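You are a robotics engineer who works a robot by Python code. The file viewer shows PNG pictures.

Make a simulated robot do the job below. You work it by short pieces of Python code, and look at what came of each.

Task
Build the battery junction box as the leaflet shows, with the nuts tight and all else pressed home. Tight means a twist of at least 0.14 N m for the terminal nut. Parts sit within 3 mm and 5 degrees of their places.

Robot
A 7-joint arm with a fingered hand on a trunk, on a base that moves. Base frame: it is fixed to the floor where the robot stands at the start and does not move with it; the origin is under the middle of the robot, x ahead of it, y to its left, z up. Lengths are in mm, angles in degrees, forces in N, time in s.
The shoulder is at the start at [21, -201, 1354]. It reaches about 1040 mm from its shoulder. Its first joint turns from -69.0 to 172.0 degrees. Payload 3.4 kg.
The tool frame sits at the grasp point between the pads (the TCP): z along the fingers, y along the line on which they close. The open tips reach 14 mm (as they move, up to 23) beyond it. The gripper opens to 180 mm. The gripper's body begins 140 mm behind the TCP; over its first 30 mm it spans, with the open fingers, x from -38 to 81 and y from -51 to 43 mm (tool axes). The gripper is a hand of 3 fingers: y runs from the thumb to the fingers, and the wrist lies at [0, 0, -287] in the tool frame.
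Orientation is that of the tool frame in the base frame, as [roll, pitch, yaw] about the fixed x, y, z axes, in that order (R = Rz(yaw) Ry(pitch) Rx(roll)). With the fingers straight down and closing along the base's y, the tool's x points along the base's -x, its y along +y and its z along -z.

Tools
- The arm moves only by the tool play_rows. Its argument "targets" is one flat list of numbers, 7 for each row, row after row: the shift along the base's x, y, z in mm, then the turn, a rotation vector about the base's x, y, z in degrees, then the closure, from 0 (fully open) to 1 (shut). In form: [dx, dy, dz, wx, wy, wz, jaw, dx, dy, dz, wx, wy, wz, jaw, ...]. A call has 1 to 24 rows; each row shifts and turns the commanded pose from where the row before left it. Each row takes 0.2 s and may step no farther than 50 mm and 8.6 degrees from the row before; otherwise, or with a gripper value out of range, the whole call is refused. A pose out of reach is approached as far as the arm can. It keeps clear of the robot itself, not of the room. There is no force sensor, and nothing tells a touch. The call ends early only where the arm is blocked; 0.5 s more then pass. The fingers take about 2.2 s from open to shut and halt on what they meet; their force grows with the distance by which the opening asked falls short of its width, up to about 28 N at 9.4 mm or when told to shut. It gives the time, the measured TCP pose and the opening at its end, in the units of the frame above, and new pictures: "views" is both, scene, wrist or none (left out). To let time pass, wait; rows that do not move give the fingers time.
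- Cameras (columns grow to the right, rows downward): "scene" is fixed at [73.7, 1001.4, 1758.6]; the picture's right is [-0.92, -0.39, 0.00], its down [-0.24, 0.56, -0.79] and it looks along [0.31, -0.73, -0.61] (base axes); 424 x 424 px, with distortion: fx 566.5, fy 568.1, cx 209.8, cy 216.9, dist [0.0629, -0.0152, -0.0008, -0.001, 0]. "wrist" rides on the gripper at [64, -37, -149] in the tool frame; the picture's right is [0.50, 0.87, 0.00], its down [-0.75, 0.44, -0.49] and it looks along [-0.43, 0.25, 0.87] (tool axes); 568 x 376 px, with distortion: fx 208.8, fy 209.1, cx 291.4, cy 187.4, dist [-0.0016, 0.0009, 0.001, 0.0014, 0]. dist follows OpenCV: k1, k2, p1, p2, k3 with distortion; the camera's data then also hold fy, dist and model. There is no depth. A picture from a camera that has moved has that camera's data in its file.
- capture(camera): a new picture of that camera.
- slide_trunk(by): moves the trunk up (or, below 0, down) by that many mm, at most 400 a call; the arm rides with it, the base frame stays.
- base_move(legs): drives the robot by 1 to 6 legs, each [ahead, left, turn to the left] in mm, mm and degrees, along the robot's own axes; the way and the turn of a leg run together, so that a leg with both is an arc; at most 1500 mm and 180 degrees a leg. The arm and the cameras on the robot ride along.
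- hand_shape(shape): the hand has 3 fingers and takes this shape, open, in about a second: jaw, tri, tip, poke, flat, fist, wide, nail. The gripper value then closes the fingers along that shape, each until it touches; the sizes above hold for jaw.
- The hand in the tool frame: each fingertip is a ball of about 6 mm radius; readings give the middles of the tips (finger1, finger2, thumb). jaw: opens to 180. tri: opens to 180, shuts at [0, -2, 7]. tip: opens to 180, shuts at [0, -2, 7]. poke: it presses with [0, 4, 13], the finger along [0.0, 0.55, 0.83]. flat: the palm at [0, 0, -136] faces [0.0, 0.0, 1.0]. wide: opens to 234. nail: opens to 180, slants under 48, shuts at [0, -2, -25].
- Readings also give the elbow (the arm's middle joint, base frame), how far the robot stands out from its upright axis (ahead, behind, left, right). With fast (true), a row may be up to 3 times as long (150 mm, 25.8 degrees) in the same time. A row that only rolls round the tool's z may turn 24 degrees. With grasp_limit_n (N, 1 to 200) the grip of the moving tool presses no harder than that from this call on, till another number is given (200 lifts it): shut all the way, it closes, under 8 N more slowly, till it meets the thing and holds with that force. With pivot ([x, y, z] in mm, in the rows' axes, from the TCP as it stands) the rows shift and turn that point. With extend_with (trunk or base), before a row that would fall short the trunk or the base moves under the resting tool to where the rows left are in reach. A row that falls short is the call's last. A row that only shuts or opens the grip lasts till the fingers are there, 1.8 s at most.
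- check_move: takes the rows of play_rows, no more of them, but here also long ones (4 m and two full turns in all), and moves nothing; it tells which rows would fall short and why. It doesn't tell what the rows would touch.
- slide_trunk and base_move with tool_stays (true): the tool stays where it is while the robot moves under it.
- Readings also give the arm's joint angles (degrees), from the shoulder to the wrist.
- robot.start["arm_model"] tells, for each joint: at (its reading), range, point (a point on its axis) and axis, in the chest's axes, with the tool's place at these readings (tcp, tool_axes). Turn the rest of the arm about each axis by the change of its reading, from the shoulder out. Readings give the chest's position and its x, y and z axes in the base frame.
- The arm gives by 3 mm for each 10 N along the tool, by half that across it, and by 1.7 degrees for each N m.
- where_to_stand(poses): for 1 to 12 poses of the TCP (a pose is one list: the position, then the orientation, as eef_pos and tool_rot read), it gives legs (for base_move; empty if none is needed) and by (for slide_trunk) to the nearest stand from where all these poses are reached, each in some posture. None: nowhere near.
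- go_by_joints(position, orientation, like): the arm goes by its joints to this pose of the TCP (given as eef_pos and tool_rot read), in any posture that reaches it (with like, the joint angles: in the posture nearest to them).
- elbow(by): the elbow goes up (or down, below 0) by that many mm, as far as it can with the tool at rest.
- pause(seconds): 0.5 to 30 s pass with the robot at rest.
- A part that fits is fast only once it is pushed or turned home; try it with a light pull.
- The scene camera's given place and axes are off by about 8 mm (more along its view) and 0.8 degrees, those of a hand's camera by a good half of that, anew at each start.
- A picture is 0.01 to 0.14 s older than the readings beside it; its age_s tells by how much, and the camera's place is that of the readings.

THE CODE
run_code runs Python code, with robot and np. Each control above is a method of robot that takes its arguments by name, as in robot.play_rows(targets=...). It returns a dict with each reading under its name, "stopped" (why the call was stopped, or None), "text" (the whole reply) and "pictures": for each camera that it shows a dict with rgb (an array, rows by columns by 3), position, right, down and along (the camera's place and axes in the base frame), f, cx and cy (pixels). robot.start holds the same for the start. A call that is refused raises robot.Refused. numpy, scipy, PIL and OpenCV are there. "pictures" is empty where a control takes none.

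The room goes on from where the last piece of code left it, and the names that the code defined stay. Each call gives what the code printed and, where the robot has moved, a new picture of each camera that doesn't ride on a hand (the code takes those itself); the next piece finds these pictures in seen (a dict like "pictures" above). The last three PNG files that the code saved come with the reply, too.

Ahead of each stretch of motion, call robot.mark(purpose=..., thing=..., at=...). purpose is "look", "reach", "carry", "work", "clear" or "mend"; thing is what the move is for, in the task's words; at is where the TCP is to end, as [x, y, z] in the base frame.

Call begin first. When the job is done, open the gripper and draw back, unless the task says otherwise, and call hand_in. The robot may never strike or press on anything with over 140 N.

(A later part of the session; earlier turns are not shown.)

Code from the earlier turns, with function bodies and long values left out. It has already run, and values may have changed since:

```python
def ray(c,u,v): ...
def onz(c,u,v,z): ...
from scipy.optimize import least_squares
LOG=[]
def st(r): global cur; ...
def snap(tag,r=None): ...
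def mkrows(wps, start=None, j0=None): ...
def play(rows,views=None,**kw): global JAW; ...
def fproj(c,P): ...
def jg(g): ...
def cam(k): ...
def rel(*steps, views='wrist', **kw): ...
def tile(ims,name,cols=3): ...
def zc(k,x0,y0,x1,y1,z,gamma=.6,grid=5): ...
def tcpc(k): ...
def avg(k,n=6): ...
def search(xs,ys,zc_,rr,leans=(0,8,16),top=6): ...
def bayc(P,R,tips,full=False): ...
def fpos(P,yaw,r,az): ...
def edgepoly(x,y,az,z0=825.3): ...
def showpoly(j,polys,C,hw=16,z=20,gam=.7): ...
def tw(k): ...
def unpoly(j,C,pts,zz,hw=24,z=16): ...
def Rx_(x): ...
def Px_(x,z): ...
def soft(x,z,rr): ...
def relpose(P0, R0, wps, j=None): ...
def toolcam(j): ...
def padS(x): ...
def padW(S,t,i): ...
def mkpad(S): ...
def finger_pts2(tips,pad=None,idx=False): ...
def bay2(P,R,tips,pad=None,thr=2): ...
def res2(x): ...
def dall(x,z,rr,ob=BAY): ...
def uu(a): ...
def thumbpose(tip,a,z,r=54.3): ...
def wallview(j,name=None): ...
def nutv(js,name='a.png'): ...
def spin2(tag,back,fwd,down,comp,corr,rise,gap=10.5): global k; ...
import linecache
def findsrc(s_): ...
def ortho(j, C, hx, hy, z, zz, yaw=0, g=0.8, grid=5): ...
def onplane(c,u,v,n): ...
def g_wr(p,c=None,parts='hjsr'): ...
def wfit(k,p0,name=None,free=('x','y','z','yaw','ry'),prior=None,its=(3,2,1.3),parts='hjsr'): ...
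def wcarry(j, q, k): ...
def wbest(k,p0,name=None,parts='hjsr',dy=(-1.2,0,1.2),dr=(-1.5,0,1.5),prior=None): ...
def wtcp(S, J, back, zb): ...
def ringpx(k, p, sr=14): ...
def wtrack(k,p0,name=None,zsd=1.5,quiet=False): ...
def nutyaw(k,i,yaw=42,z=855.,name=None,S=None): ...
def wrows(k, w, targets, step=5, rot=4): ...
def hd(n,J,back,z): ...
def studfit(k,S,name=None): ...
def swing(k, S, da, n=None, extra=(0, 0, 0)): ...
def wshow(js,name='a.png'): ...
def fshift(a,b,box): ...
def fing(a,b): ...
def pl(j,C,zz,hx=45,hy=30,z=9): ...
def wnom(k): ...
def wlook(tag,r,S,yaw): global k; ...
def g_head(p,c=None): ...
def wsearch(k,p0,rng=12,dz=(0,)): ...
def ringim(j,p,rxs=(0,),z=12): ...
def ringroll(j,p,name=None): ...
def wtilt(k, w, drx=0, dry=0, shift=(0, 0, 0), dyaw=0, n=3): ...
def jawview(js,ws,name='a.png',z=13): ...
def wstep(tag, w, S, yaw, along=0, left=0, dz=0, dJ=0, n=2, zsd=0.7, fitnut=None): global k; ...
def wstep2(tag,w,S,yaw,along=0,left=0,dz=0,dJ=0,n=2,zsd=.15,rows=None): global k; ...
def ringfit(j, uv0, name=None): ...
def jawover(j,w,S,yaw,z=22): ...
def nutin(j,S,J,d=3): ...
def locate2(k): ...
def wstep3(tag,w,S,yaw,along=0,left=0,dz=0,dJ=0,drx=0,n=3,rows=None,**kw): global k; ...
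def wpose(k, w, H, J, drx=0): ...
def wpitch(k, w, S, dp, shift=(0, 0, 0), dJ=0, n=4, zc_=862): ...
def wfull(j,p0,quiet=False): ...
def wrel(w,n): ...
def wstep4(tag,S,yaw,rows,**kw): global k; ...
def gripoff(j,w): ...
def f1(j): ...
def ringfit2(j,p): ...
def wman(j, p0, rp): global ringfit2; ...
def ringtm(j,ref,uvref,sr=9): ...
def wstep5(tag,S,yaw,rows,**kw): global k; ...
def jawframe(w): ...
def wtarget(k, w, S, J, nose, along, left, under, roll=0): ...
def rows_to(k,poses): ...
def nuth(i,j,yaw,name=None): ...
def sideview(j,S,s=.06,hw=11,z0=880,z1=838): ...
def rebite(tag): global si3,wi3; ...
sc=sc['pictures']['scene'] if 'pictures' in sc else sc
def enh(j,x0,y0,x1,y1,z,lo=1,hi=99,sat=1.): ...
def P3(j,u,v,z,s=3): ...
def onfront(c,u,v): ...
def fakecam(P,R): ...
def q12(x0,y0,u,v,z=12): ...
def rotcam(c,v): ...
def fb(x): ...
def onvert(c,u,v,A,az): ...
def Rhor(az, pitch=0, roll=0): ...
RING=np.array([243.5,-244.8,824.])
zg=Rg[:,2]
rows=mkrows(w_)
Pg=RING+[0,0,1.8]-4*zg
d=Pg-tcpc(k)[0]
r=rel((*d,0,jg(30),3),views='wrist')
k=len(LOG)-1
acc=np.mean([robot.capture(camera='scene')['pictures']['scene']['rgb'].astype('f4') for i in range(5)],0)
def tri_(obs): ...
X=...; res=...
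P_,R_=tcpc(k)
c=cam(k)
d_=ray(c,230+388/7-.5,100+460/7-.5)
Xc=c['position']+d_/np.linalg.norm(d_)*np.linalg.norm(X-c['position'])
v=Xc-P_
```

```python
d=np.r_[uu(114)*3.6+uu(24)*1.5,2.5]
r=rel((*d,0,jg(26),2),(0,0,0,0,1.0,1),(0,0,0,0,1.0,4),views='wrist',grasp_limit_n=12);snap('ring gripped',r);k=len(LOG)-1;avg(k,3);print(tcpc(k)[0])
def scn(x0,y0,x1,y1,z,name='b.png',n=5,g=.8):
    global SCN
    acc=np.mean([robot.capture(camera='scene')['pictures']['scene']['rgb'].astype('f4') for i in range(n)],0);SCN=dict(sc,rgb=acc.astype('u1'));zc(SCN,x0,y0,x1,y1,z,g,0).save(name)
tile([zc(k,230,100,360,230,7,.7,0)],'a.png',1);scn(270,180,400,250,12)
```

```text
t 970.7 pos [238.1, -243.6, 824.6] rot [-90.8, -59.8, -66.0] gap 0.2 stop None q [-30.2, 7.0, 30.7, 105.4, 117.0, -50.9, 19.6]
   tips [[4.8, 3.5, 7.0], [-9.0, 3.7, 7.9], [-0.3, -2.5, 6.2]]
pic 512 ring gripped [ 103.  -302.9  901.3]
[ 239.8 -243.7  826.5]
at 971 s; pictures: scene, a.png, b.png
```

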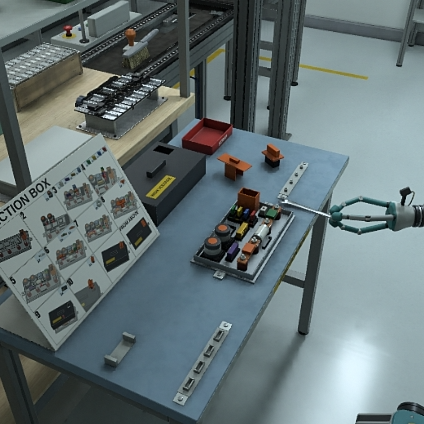

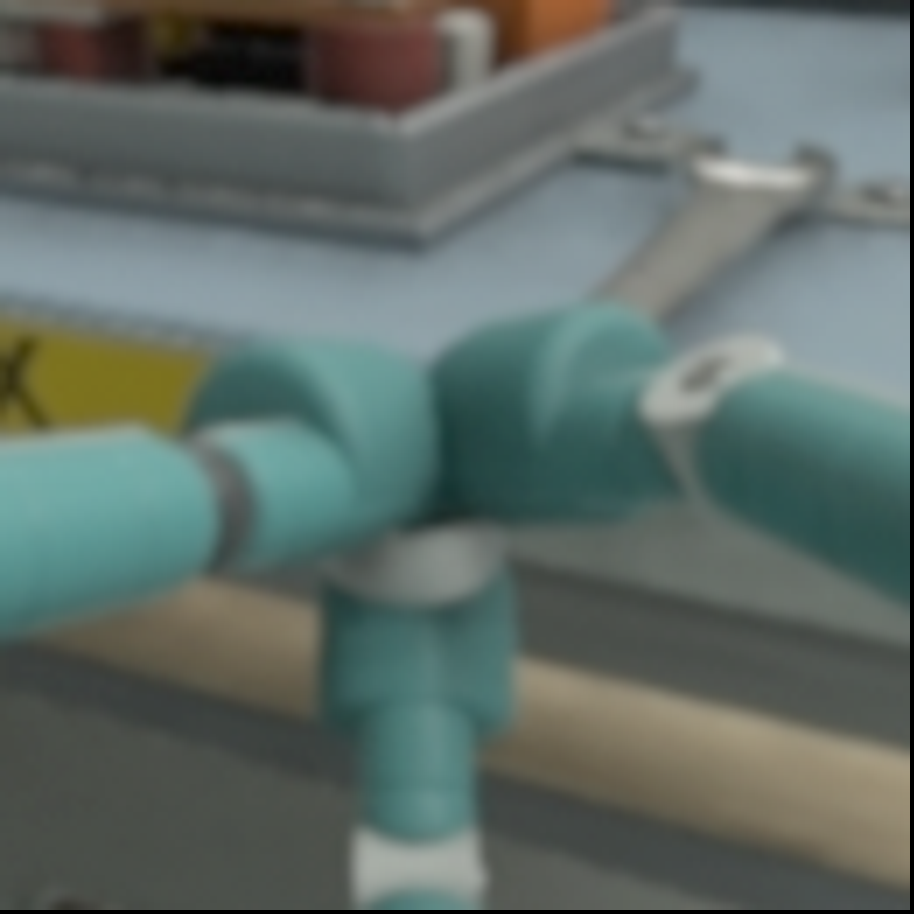

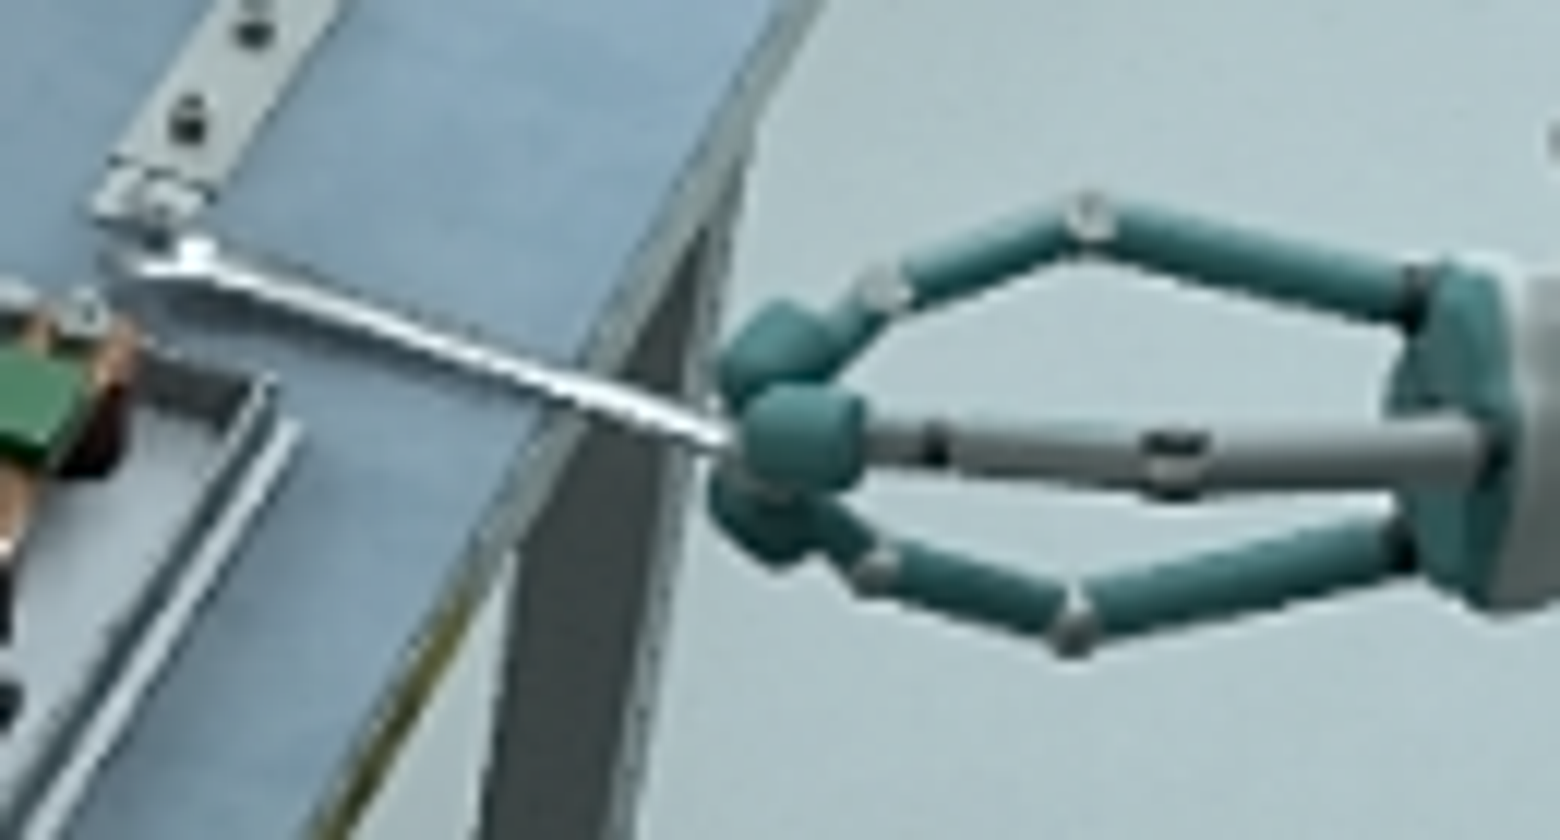

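```python
r=rel((0,0,0,0,1.0,2),(0,0,20,0,1.0,3),views='wrist',grasp_limit_n=20);snap('ring lifted',r);k=len(LOG)-1;avg(k,3);print(tcpc(k)[0])
st(robot.pause(seconds=3));snap('ring lifted 3s');k=len(LOG)-1;avg(k,3)
tile([zc(j,260,90,370,210,6,.7,10) for j in (k-2,k-1,k)],'a.png',3);scn(270,170,400,250,12)
```

```text
t 972.3 pos [239.3, -244.1, 847.3] rot [-90.2, -60.1, -66.5] gap 1.4 stop None q [-31.5, 7.5, 30.7, 109.3, 116.3, -49.3, 22.2]
   tips [[6.0, 2.2, 7.5], [-7.8, 3.7, 7.1], [-0.6, 0.1, 5.0]]
pic 513 ring lifted [ 102.5 -302.8  922.8]
[ 239.8 -243.7  848.8]
t 975.3 pos [239.3, -244.2, 847.2] rot [-90.2, -60.1, -66.6] gap 1.3 stop None q [-31.5, 7.4, 30.8, 109.2, 116.3, -49.3, 22.2]
   tips [[6.1, 1.8, 7.0], [-7.3, 4.0, 7.3], [-0.6, 0.1, 5.0]]
pic 514 ring lifted 3s [ 102.5 -302.8  922.6]
at 975 s; pictures: scene, a.png, b.png
```

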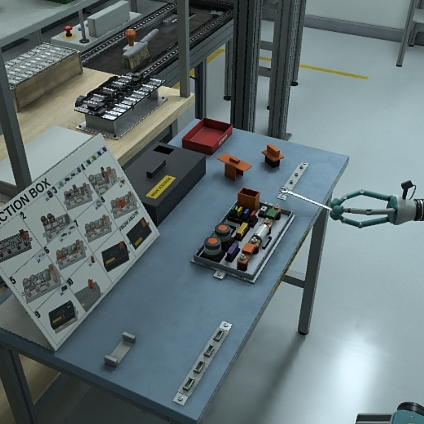

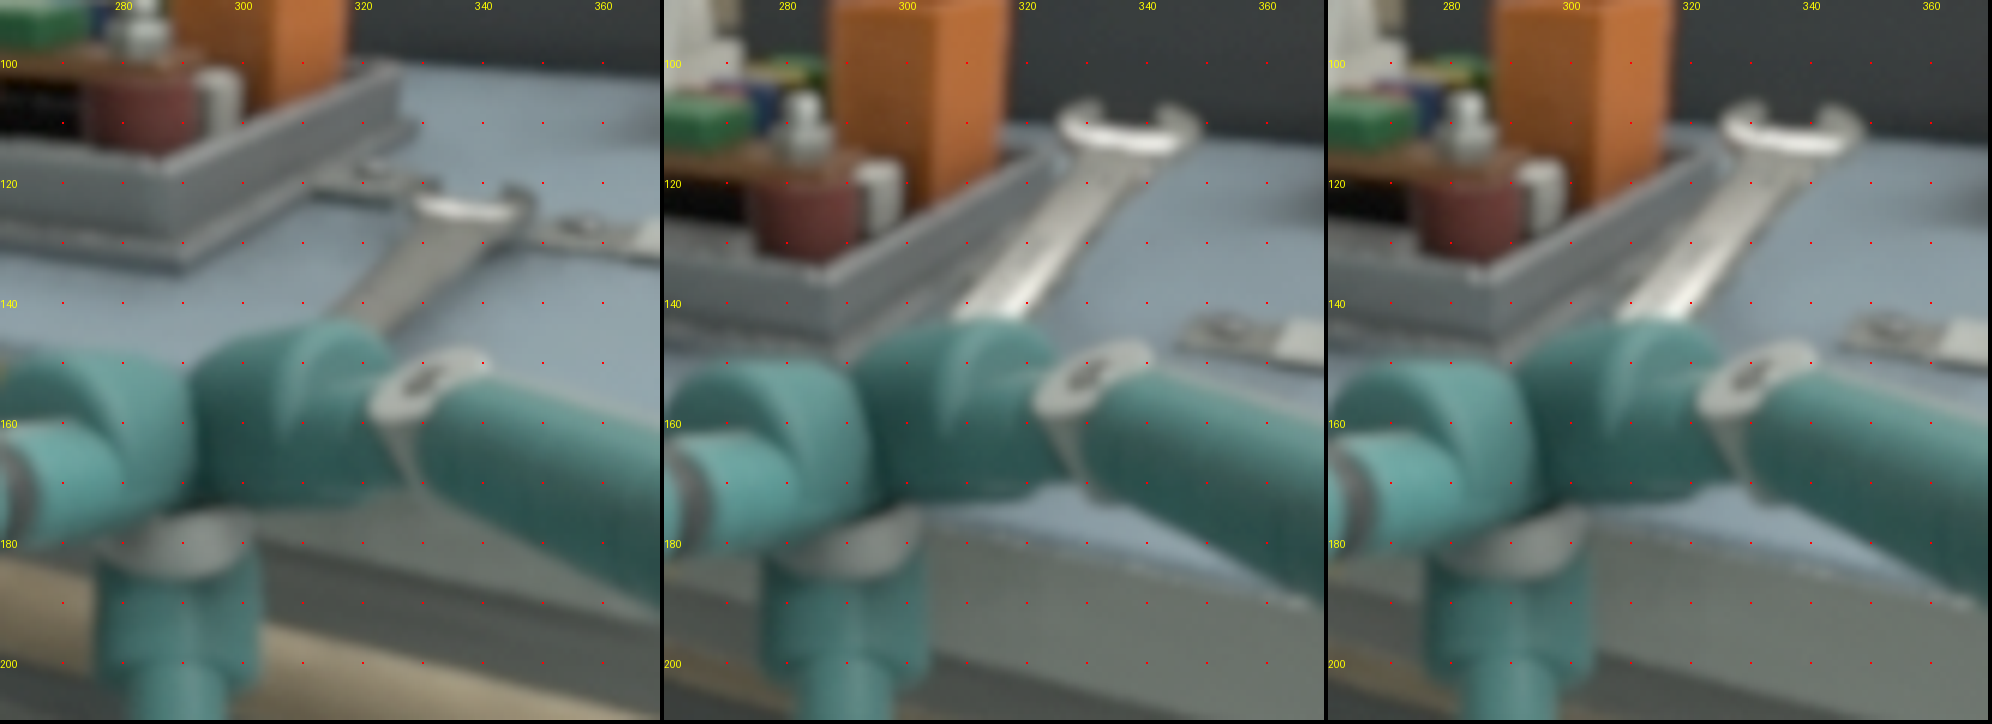

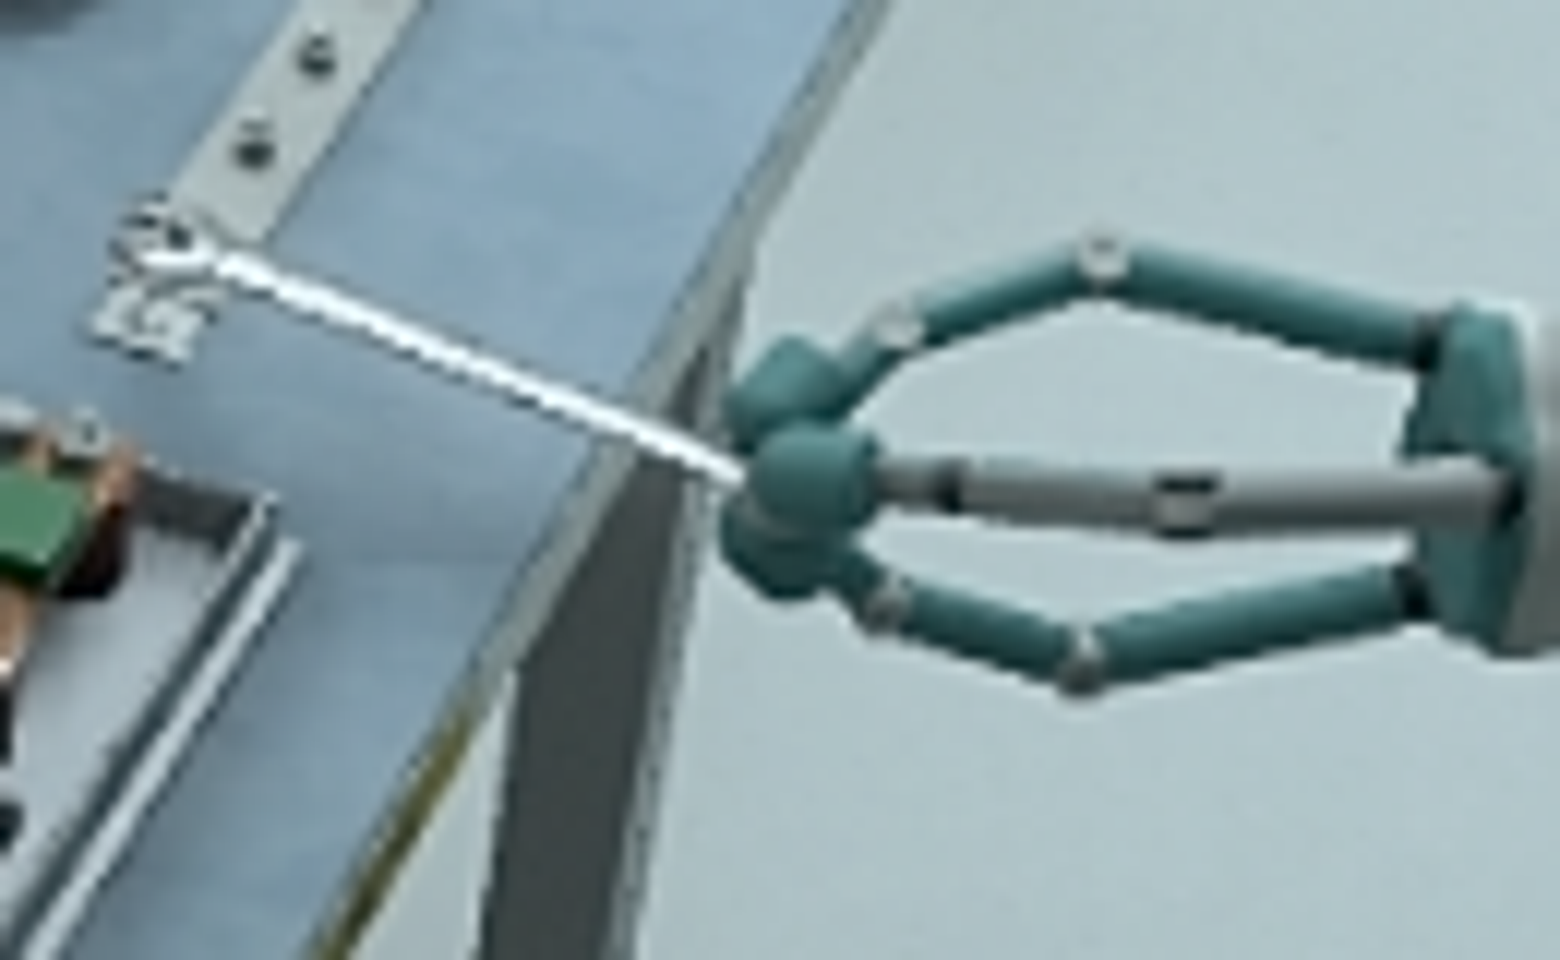

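```python
cS=cam('S')
for nm,uv in (('conv leg a',(908,395)),('conv leg b',(1178,338)),('conv leg c',(1073,435)),('rack leg',(1598,262)),('far wall',(1230,105)),('far wall',(1045,80)),('far wall',(1350,130)),('yellow corner',(890,200)),('yellow end',(1470,312)),('table leg',(1212,1335))):
    print(nm,onz(cS,uv[0]/4-.4,uv[1]/4-.4,0).round())
print('post plate',P3(2,215,185,0),P3(2,335,255,0),P3(2,320,325,0),'leg',P3(2,230,370,0),'0:',P3(0,540,500,0),P3(0,497,603,0),P3(0,375,255,0))
print('506',P3(506,478,995,0),P3(506,510,985,0),P3(506,615,1050,0),P3(506,0,1045,0),P3(506,100,1082,0))
print('497 wall?',P3(497,1590,5,0),P3(497,1275,395,0),'stand',P3(497,1270,648,0),P3(497,1218,703,0),P3(497,1193,800,0),'left wall',P3(497,420,808,0),P3(497,975,900,0))
zc(SCN,220,0,424,130,8,.8,0).save('a.png');zc(37,0,0,568,376,3,.6,0).save('b.png');zc(k,0,0,568,376,3,.7,0).save('c.png')
```

```text
conv leg a [ 1398. -2347.     0.]
conv leg b [ 1036. -2750.     0.]
conv leg c [ 1088. -2319.     0.]
rack leg [  398. -3380.     0.]
far wall [ 1278. -3939.     0.]
far wall [ 1708. -3932.     0.]
far wall [  998. -3889.     0.]
yellow corner [ 1762. -3143.     0.]
yellow end [  576. -3063.     0.]
table leg [ 329. -526.    0.]
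post plate [  790. -1326.     0.] [  803. -1142.     0.] [  940. -1150.     0.] leg [ 1110. -1285.     0.] 0: [1134. -937.    0.] [1458. -953.    0.] [  797. -1333.     0.]
506 [ 1376. -2360.     0.] [ 1390. -2234.     0.] [ 1856. -2257.     0.] [  734. -3910.    -0.] [ 1046. -3922.     0.]
497 wall? [-1027. -1367.     0.] [-995. -519.    0.] stand [-1646.   -44.     0.] [-1627.   172.     0.] [-1895.   511.     0.] left wall [192. 991.   0.] [-1311.  1065.     0.]
at 975 s; pictures: a.png, b.png, c.png
```

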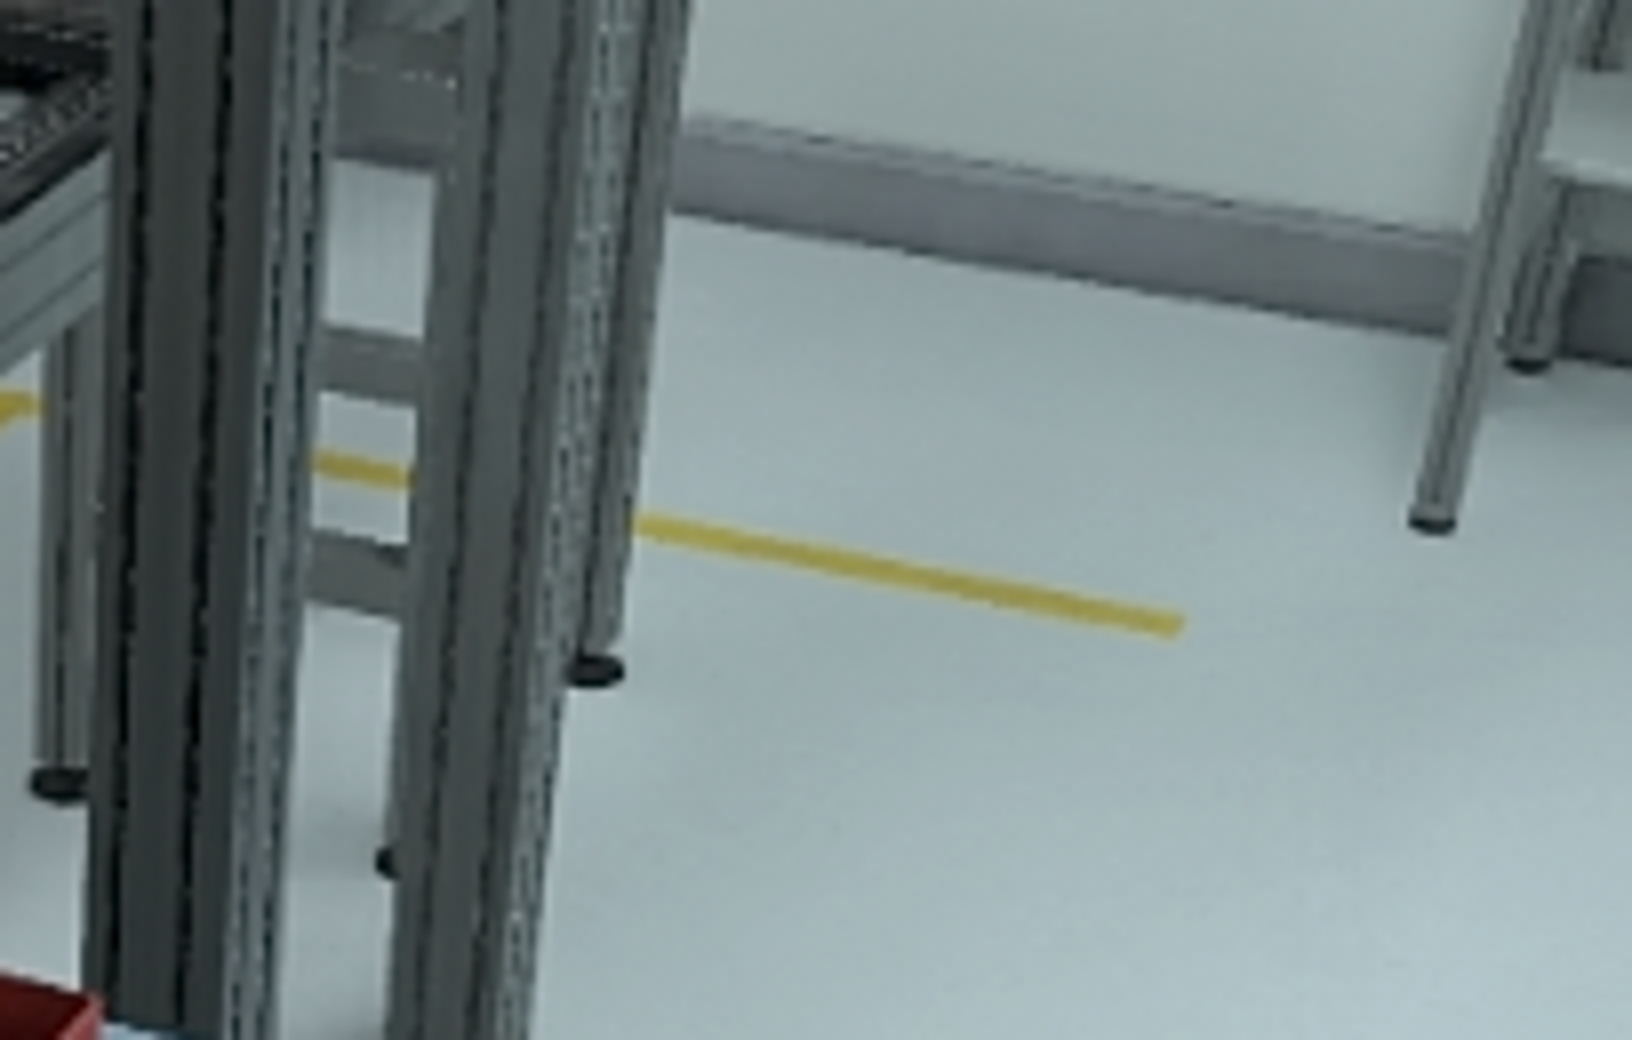

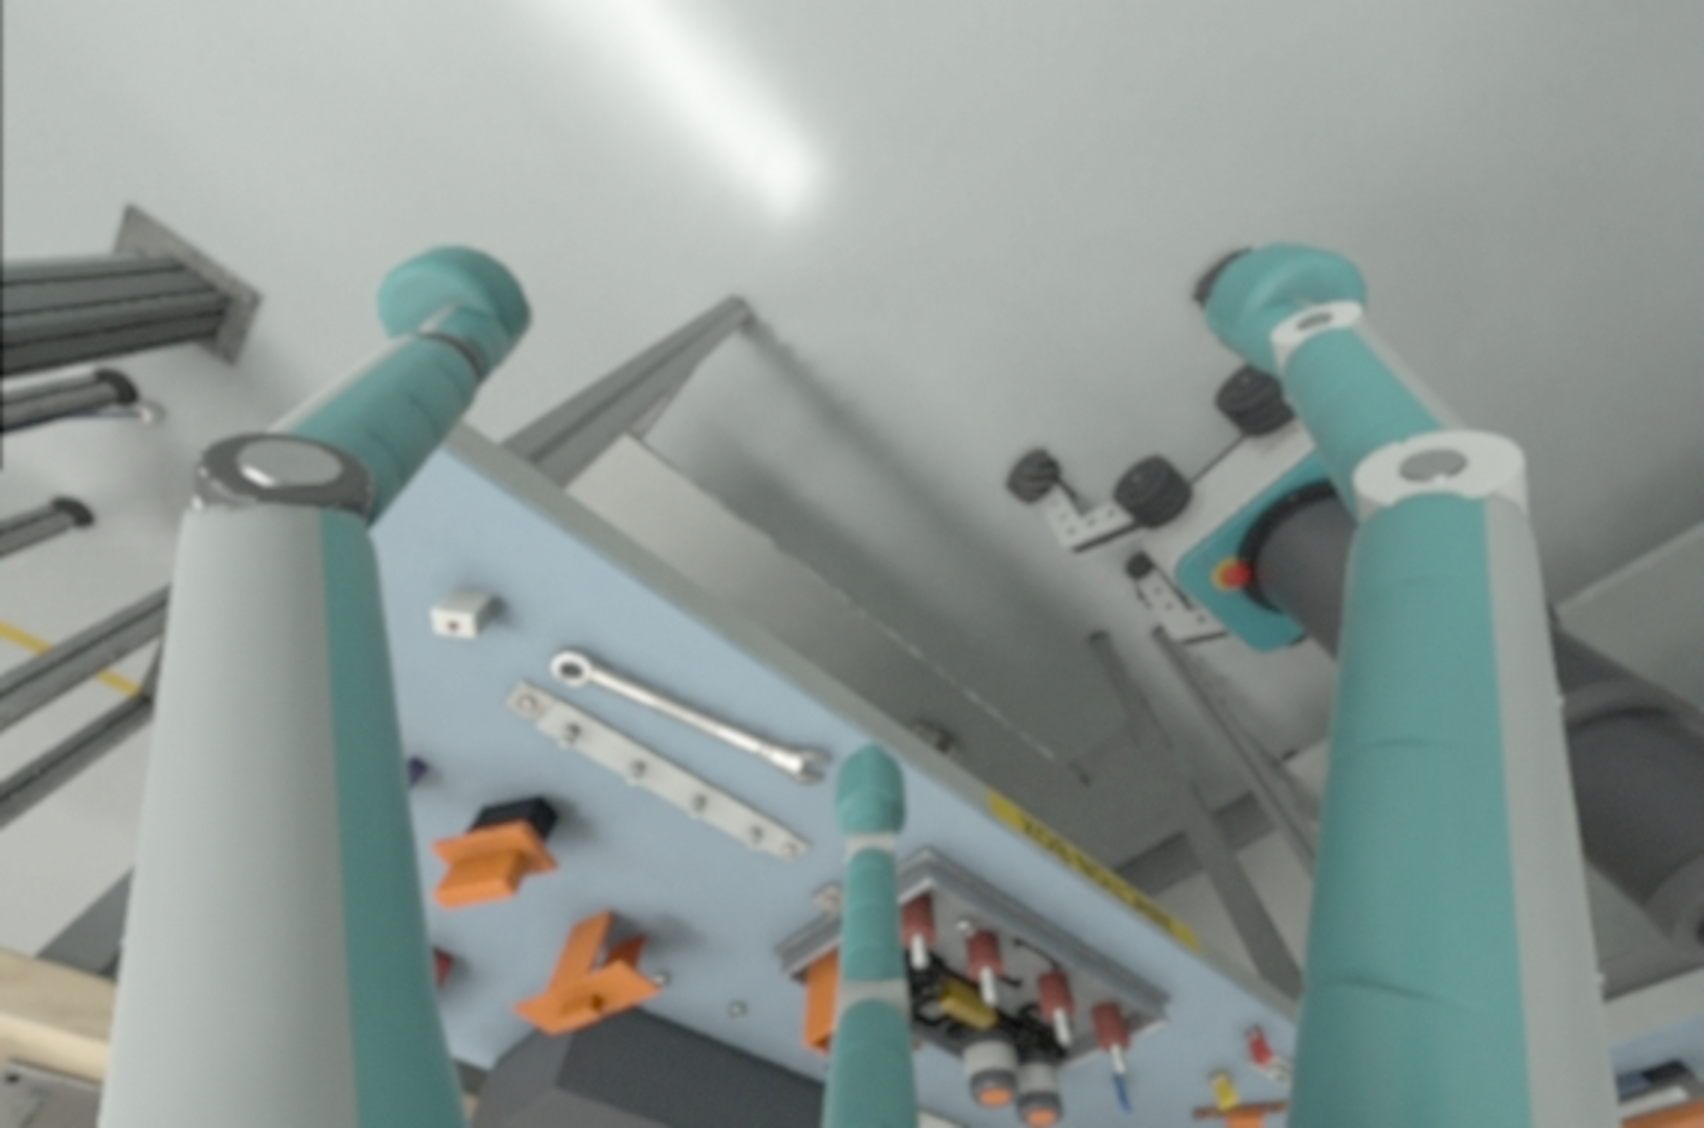

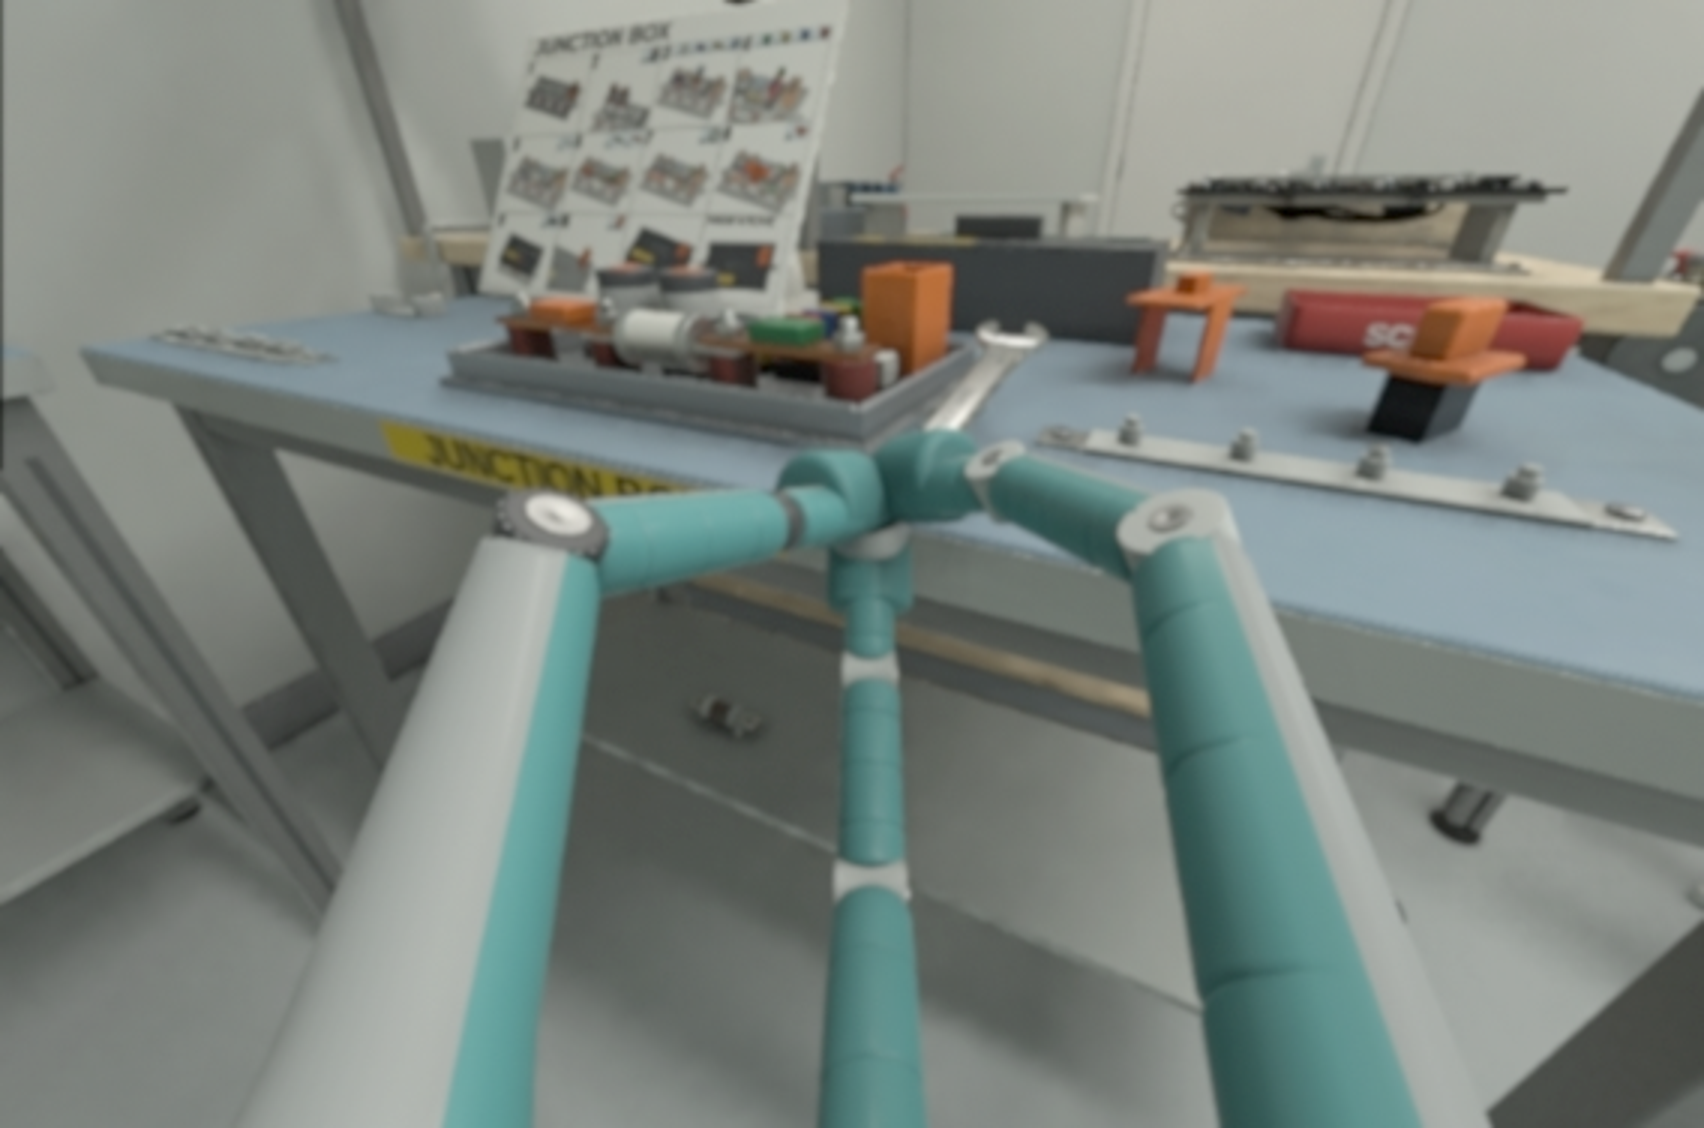

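```python
Rc=Rhor(8,0,0);Pc=np.array([136,-190,870.])
rows=mkrows([(Pc,Rc,None,25)]);ck=robot.check_move(targets=[float(x) for r_ in rows for x in r_]);print(ck['text'][:300])
robot.mark(purpose="mend",thing="blue relay",at=[-440,-250,870])
r=play(rows);print(r['elbow'],r['stands out'])
def bmove(legs,tag,**kw):
    global k
    r=robot.base_move(legs=legs,**kw);st(r);print(r['robot x, y, heading'],r['stands out'],[l for l in r['text'].split('\n') if ':' not in l or 'stop' in l or 'bump' in l]);snap(tag);k=len(LOG)-1;avg(k,3);zc(k,0,0,568,376,3,.7,0).save('a.png');return r
r=bmove([[0,0,-90]],'aisle')
```

```text
every row is in reach
fingertips at the last pose, as now bent (base frame): [[143.0, -192.0, 873.0], [143.0, -188.0, 861.0], [140.0, -189.0, 869.0]]
t 976.8 pos [134.6, -189.6, 869.9] rot [-89.8, -59.7, -82.1] gap 1.3 stop None q [-48.9, -13.3, 29.9, 124.5, 120.8, -42.9, 8.9]
   tips [[6.1, 1.8, 7.0], [-6.9, 4.5, 6.8], [-0.6, 0.1, 5.0]]
[-424.4, -62.9, 1049.6] [329.0, 330.0, 268.0, 380.0]
t 981.0 pos [-442.5, -240.2, 870.1] rot [-89.6, -59.7, -173.5] gap 1.3 stop None q [-48.8, -13.2, 30.0, 124.3, 120.9, -43.1, 8.8]
   tips [[5.1, 1.7, 7.3], [-6.9, 4.5, 6.8], [-0.6, 0.1, 5.0]]
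[-177.7, 65.5, -90.9] [329.0, 329.0, 264.0, 381.0] []
pic 515 aisle [-460.5  -91.5  943.8]
at 981 s; pictures: scene, a.png
```

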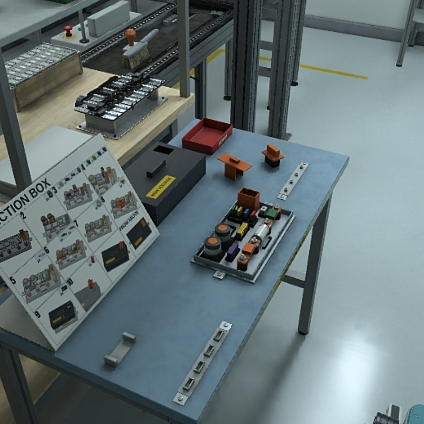

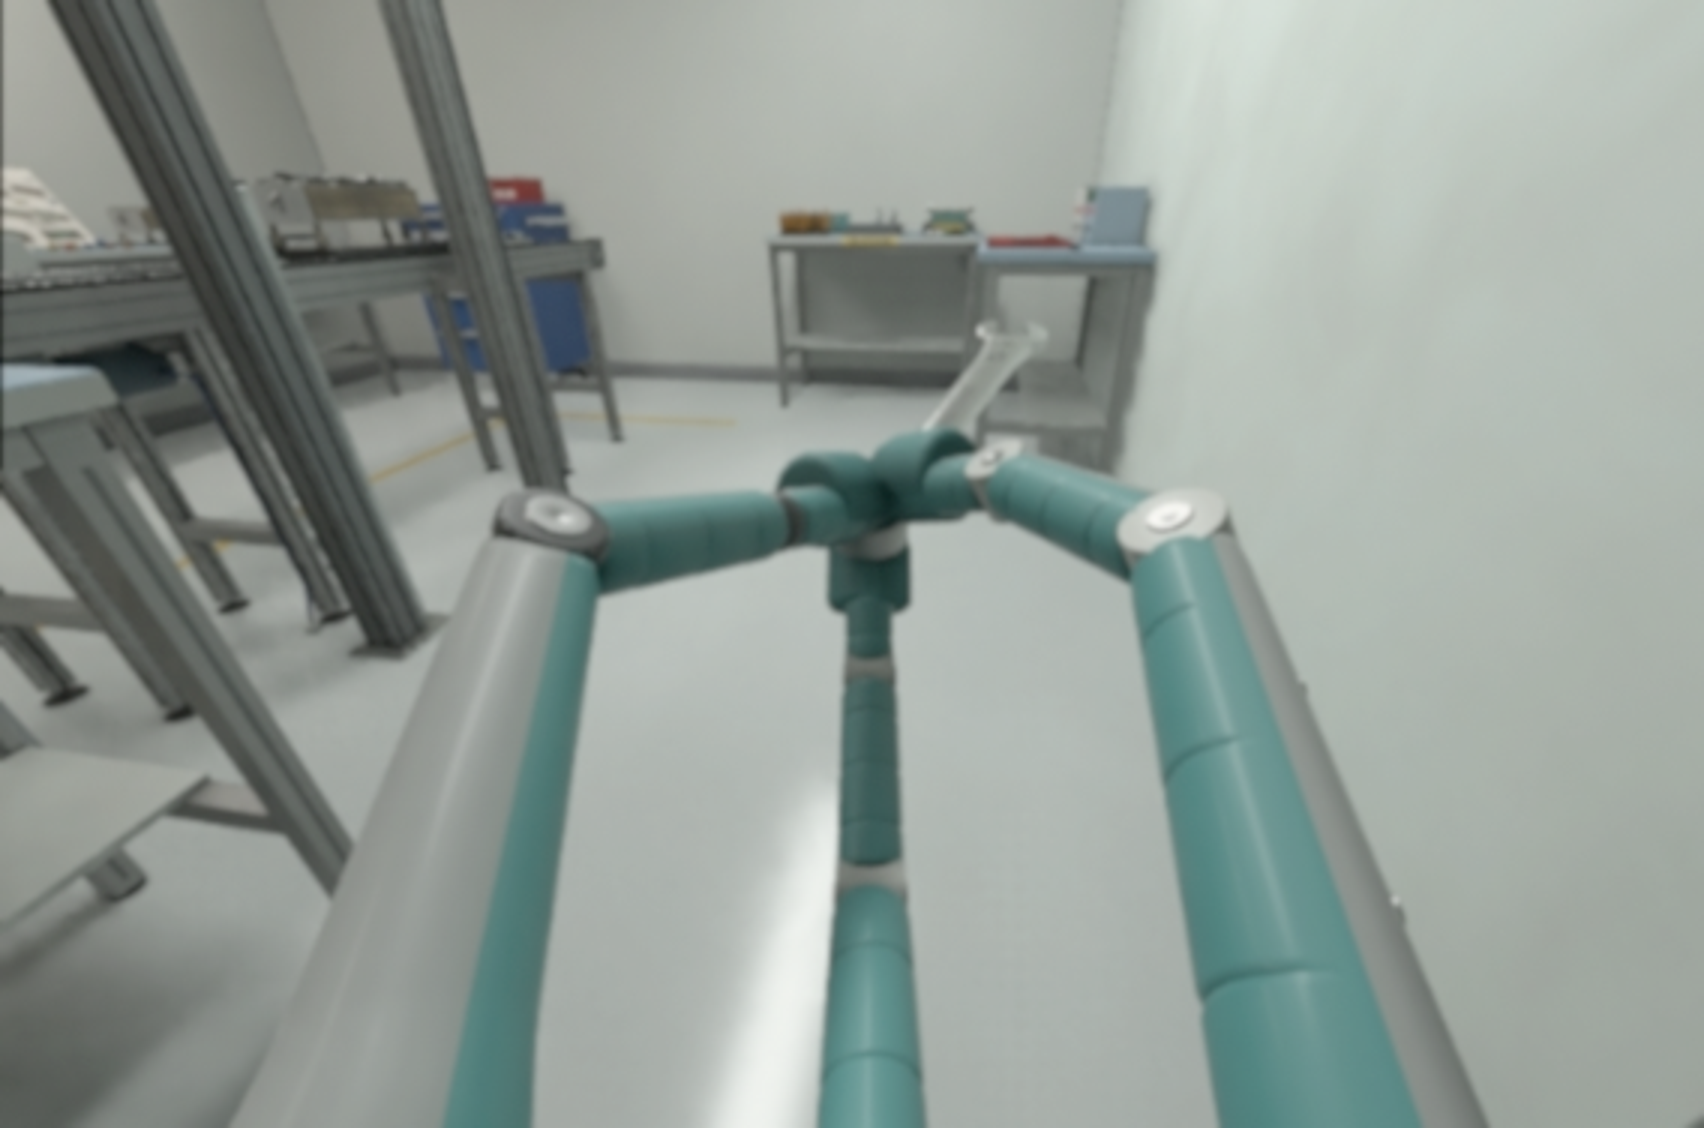

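```python
for nm,uv in (('conv end leg',(617,440)),('conv leg',(492,468)),('cart',(585,376)),('cart',(480,374)),('leg far',(397,395)),('wall',(340,382)),('wall',(160,437)),('wall',(420,368)),('far wall',(700,380)),('rack leg',(784,405)),('side leg',(1105,472)),('yellow end',(735,423))):
    print(nm,P3(k,*uv,0))
print('conveyor end top',P3(k,600,240,850),P3(k,600,240,800))
enh(k,90,40,240,170,10).save('b.png')
```

```text
Traceback (most recent call last):
  File "code636", line 2, in <module>
    print(nm,P3(k,*uv,0))
             ~~^^^^^^^^^
  File "code610", line 2, in P3
    def P3(j,u,v,z,s=3): return onz(cam(j),u/s-.33,v/s-.33,z).round()
                                    ~~~^^^
  File "code25", line 9, in cam
    k%=len(LOG);return fix(LOG[k],CW+DX.get(k,0))
                       ~~~^^^^^^^^^^^^^^^^^^^^^^^
  File "code13", line 10, in fix
    R=Rc(c);U,_,Vt=np.linalg.svd(R);R=U@Vt
TypeError: 'numpy.ndarray' object is not callable
at 981 s; pictures: none, as the robot has not moved
```

```python
import re,ast
def restore(name):
    for kk,t in findsrc('def %s('%name)[::-1]:
        try: T=ast.parse(t)
        except: continue
        for nd in T.body:
            if isinstance(nd,ast.FunctionDef) and nd.name==name:
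                s=ast.get_source_segment(t,nd);exec(s,globals());print('restored',kk,s);return
    print('not found',name)
restore('Rc')
# any other helper name that is no longer a function?
names=set()
for kk in list(linecache.cache.keys()):
    v=linecache.cache[kk]
    if len(v)>=3 and kk.startswith('code'): names|=set(re.findall(r'^def (\w+)\(',''.join(v[2]),re.M))
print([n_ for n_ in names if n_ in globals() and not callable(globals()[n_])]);FN=names
for nm,uv in (('conv end leg',(617,440)),('conv leg',(492,468)),('cart',(585,376)),('cart',(480,374)),('leg far',(397,395)),('wall',(340,382)),('wall',(160,437)),('wall',(420,368)),('far wall',(700,380)),('rack leg',(784,405)),('side leg',(1105,472)),('yellow end',(735,423))):
    print(nm,P3(k,*uv,0))
print('conveyor end top',P3(k,600,240,850),P3(k,600,240,800))
enh(k,90,40,240,170,10).save('b.png')
```

```text
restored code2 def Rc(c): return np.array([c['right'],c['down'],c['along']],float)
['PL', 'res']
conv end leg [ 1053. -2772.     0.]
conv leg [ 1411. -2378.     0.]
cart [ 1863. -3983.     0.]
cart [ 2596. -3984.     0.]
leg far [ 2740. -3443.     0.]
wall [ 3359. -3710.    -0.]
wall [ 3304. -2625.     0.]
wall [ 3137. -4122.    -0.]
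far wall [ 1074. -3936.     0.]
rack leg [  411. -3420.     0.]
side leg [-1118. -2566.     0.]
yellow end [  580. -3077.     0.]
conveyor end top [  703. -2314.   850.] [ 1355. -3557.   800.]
at 981 s; pictures: b.png
```

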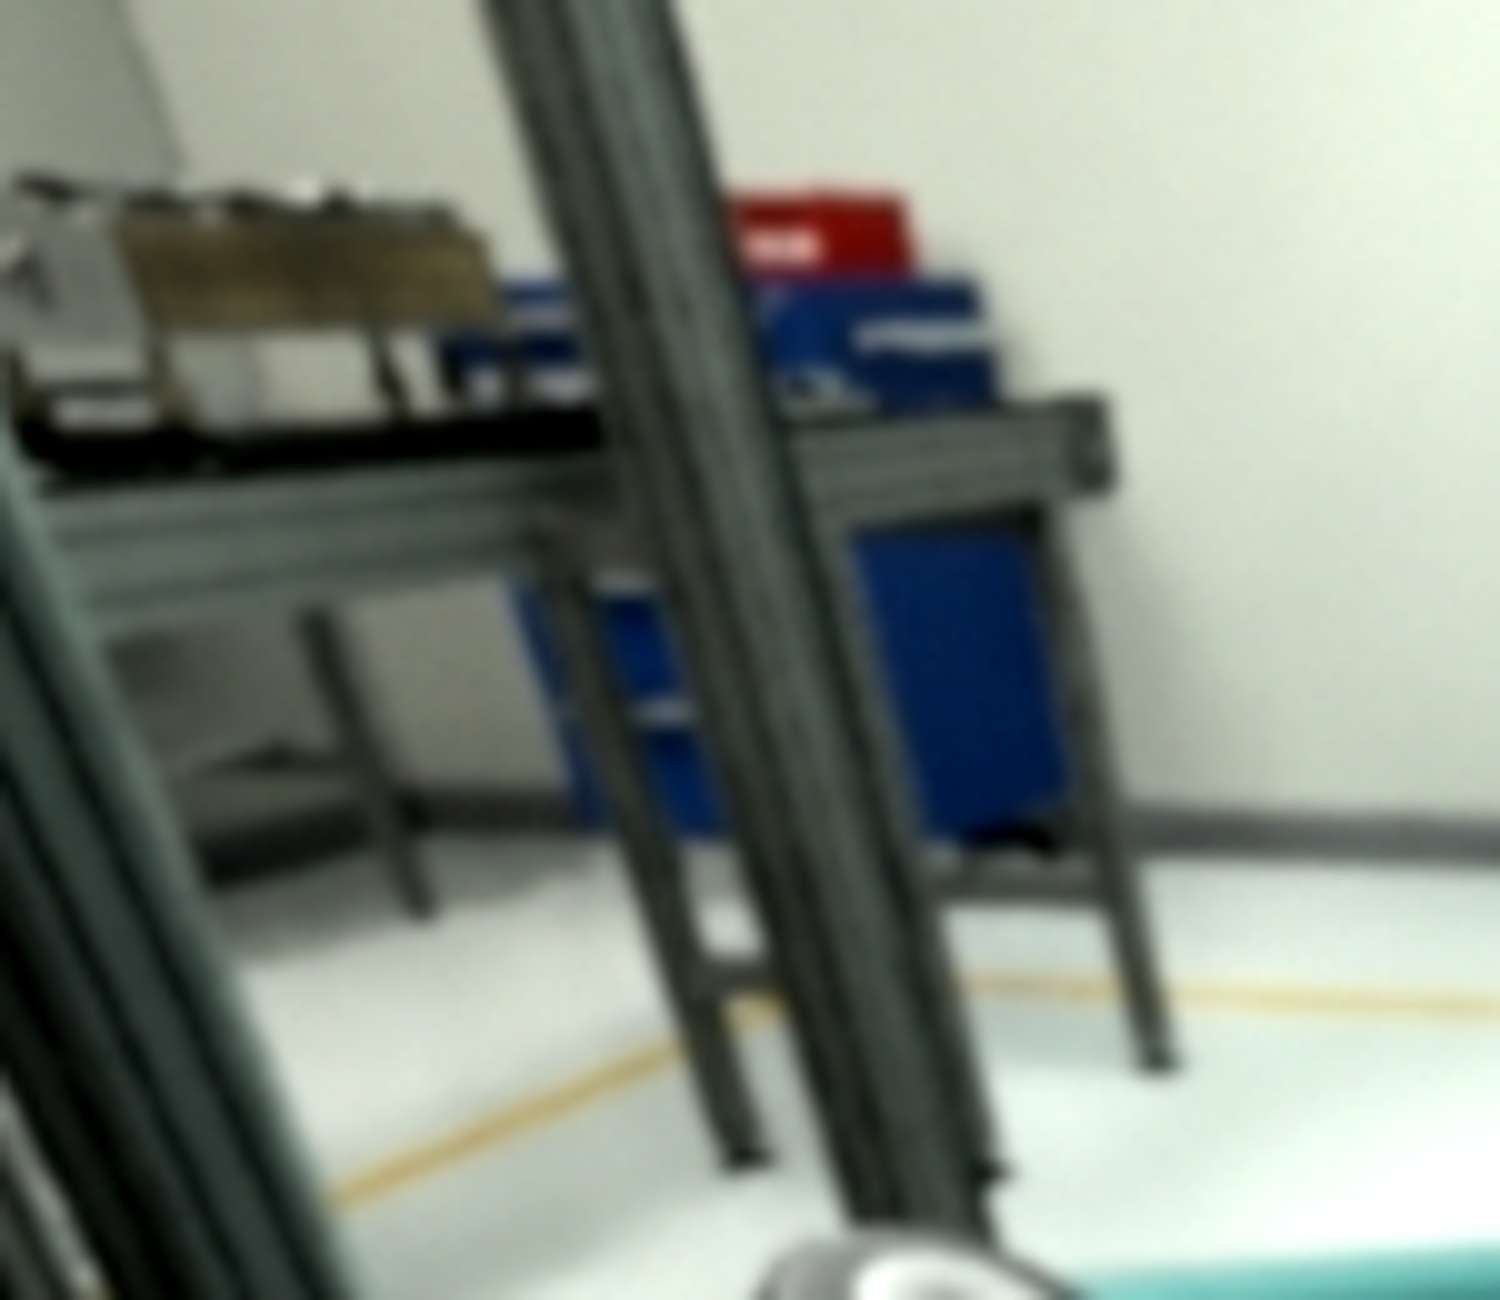

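```python
robot.mark(purpose="mend",thing="blue relay",at=[100,-2630,870])
r=bmove([[1350,60,0],[1000,0,40]],'aisle end')
```

```text
t 992.5 pos [172.7, -2602.7, 869.7] rot [-89.6, -59.7, -133.3] gap 1.2 stop None q [-48.8, -13.2, 30.0, 124.3, 120.9, -43.1, 8.8]
   tips [[5.0, 2.8, 6.9], [-7.6, 3.2, 7.2], [0.1, 0.3, 3.9]]
[178.2, -2195.4, -50.8] [329.0, 330.0, 268.0, 381.0] []
pic 516 aisle end [   62.7 -2501.4   944. ]
at 993 s; pictures: scene, a.png
```

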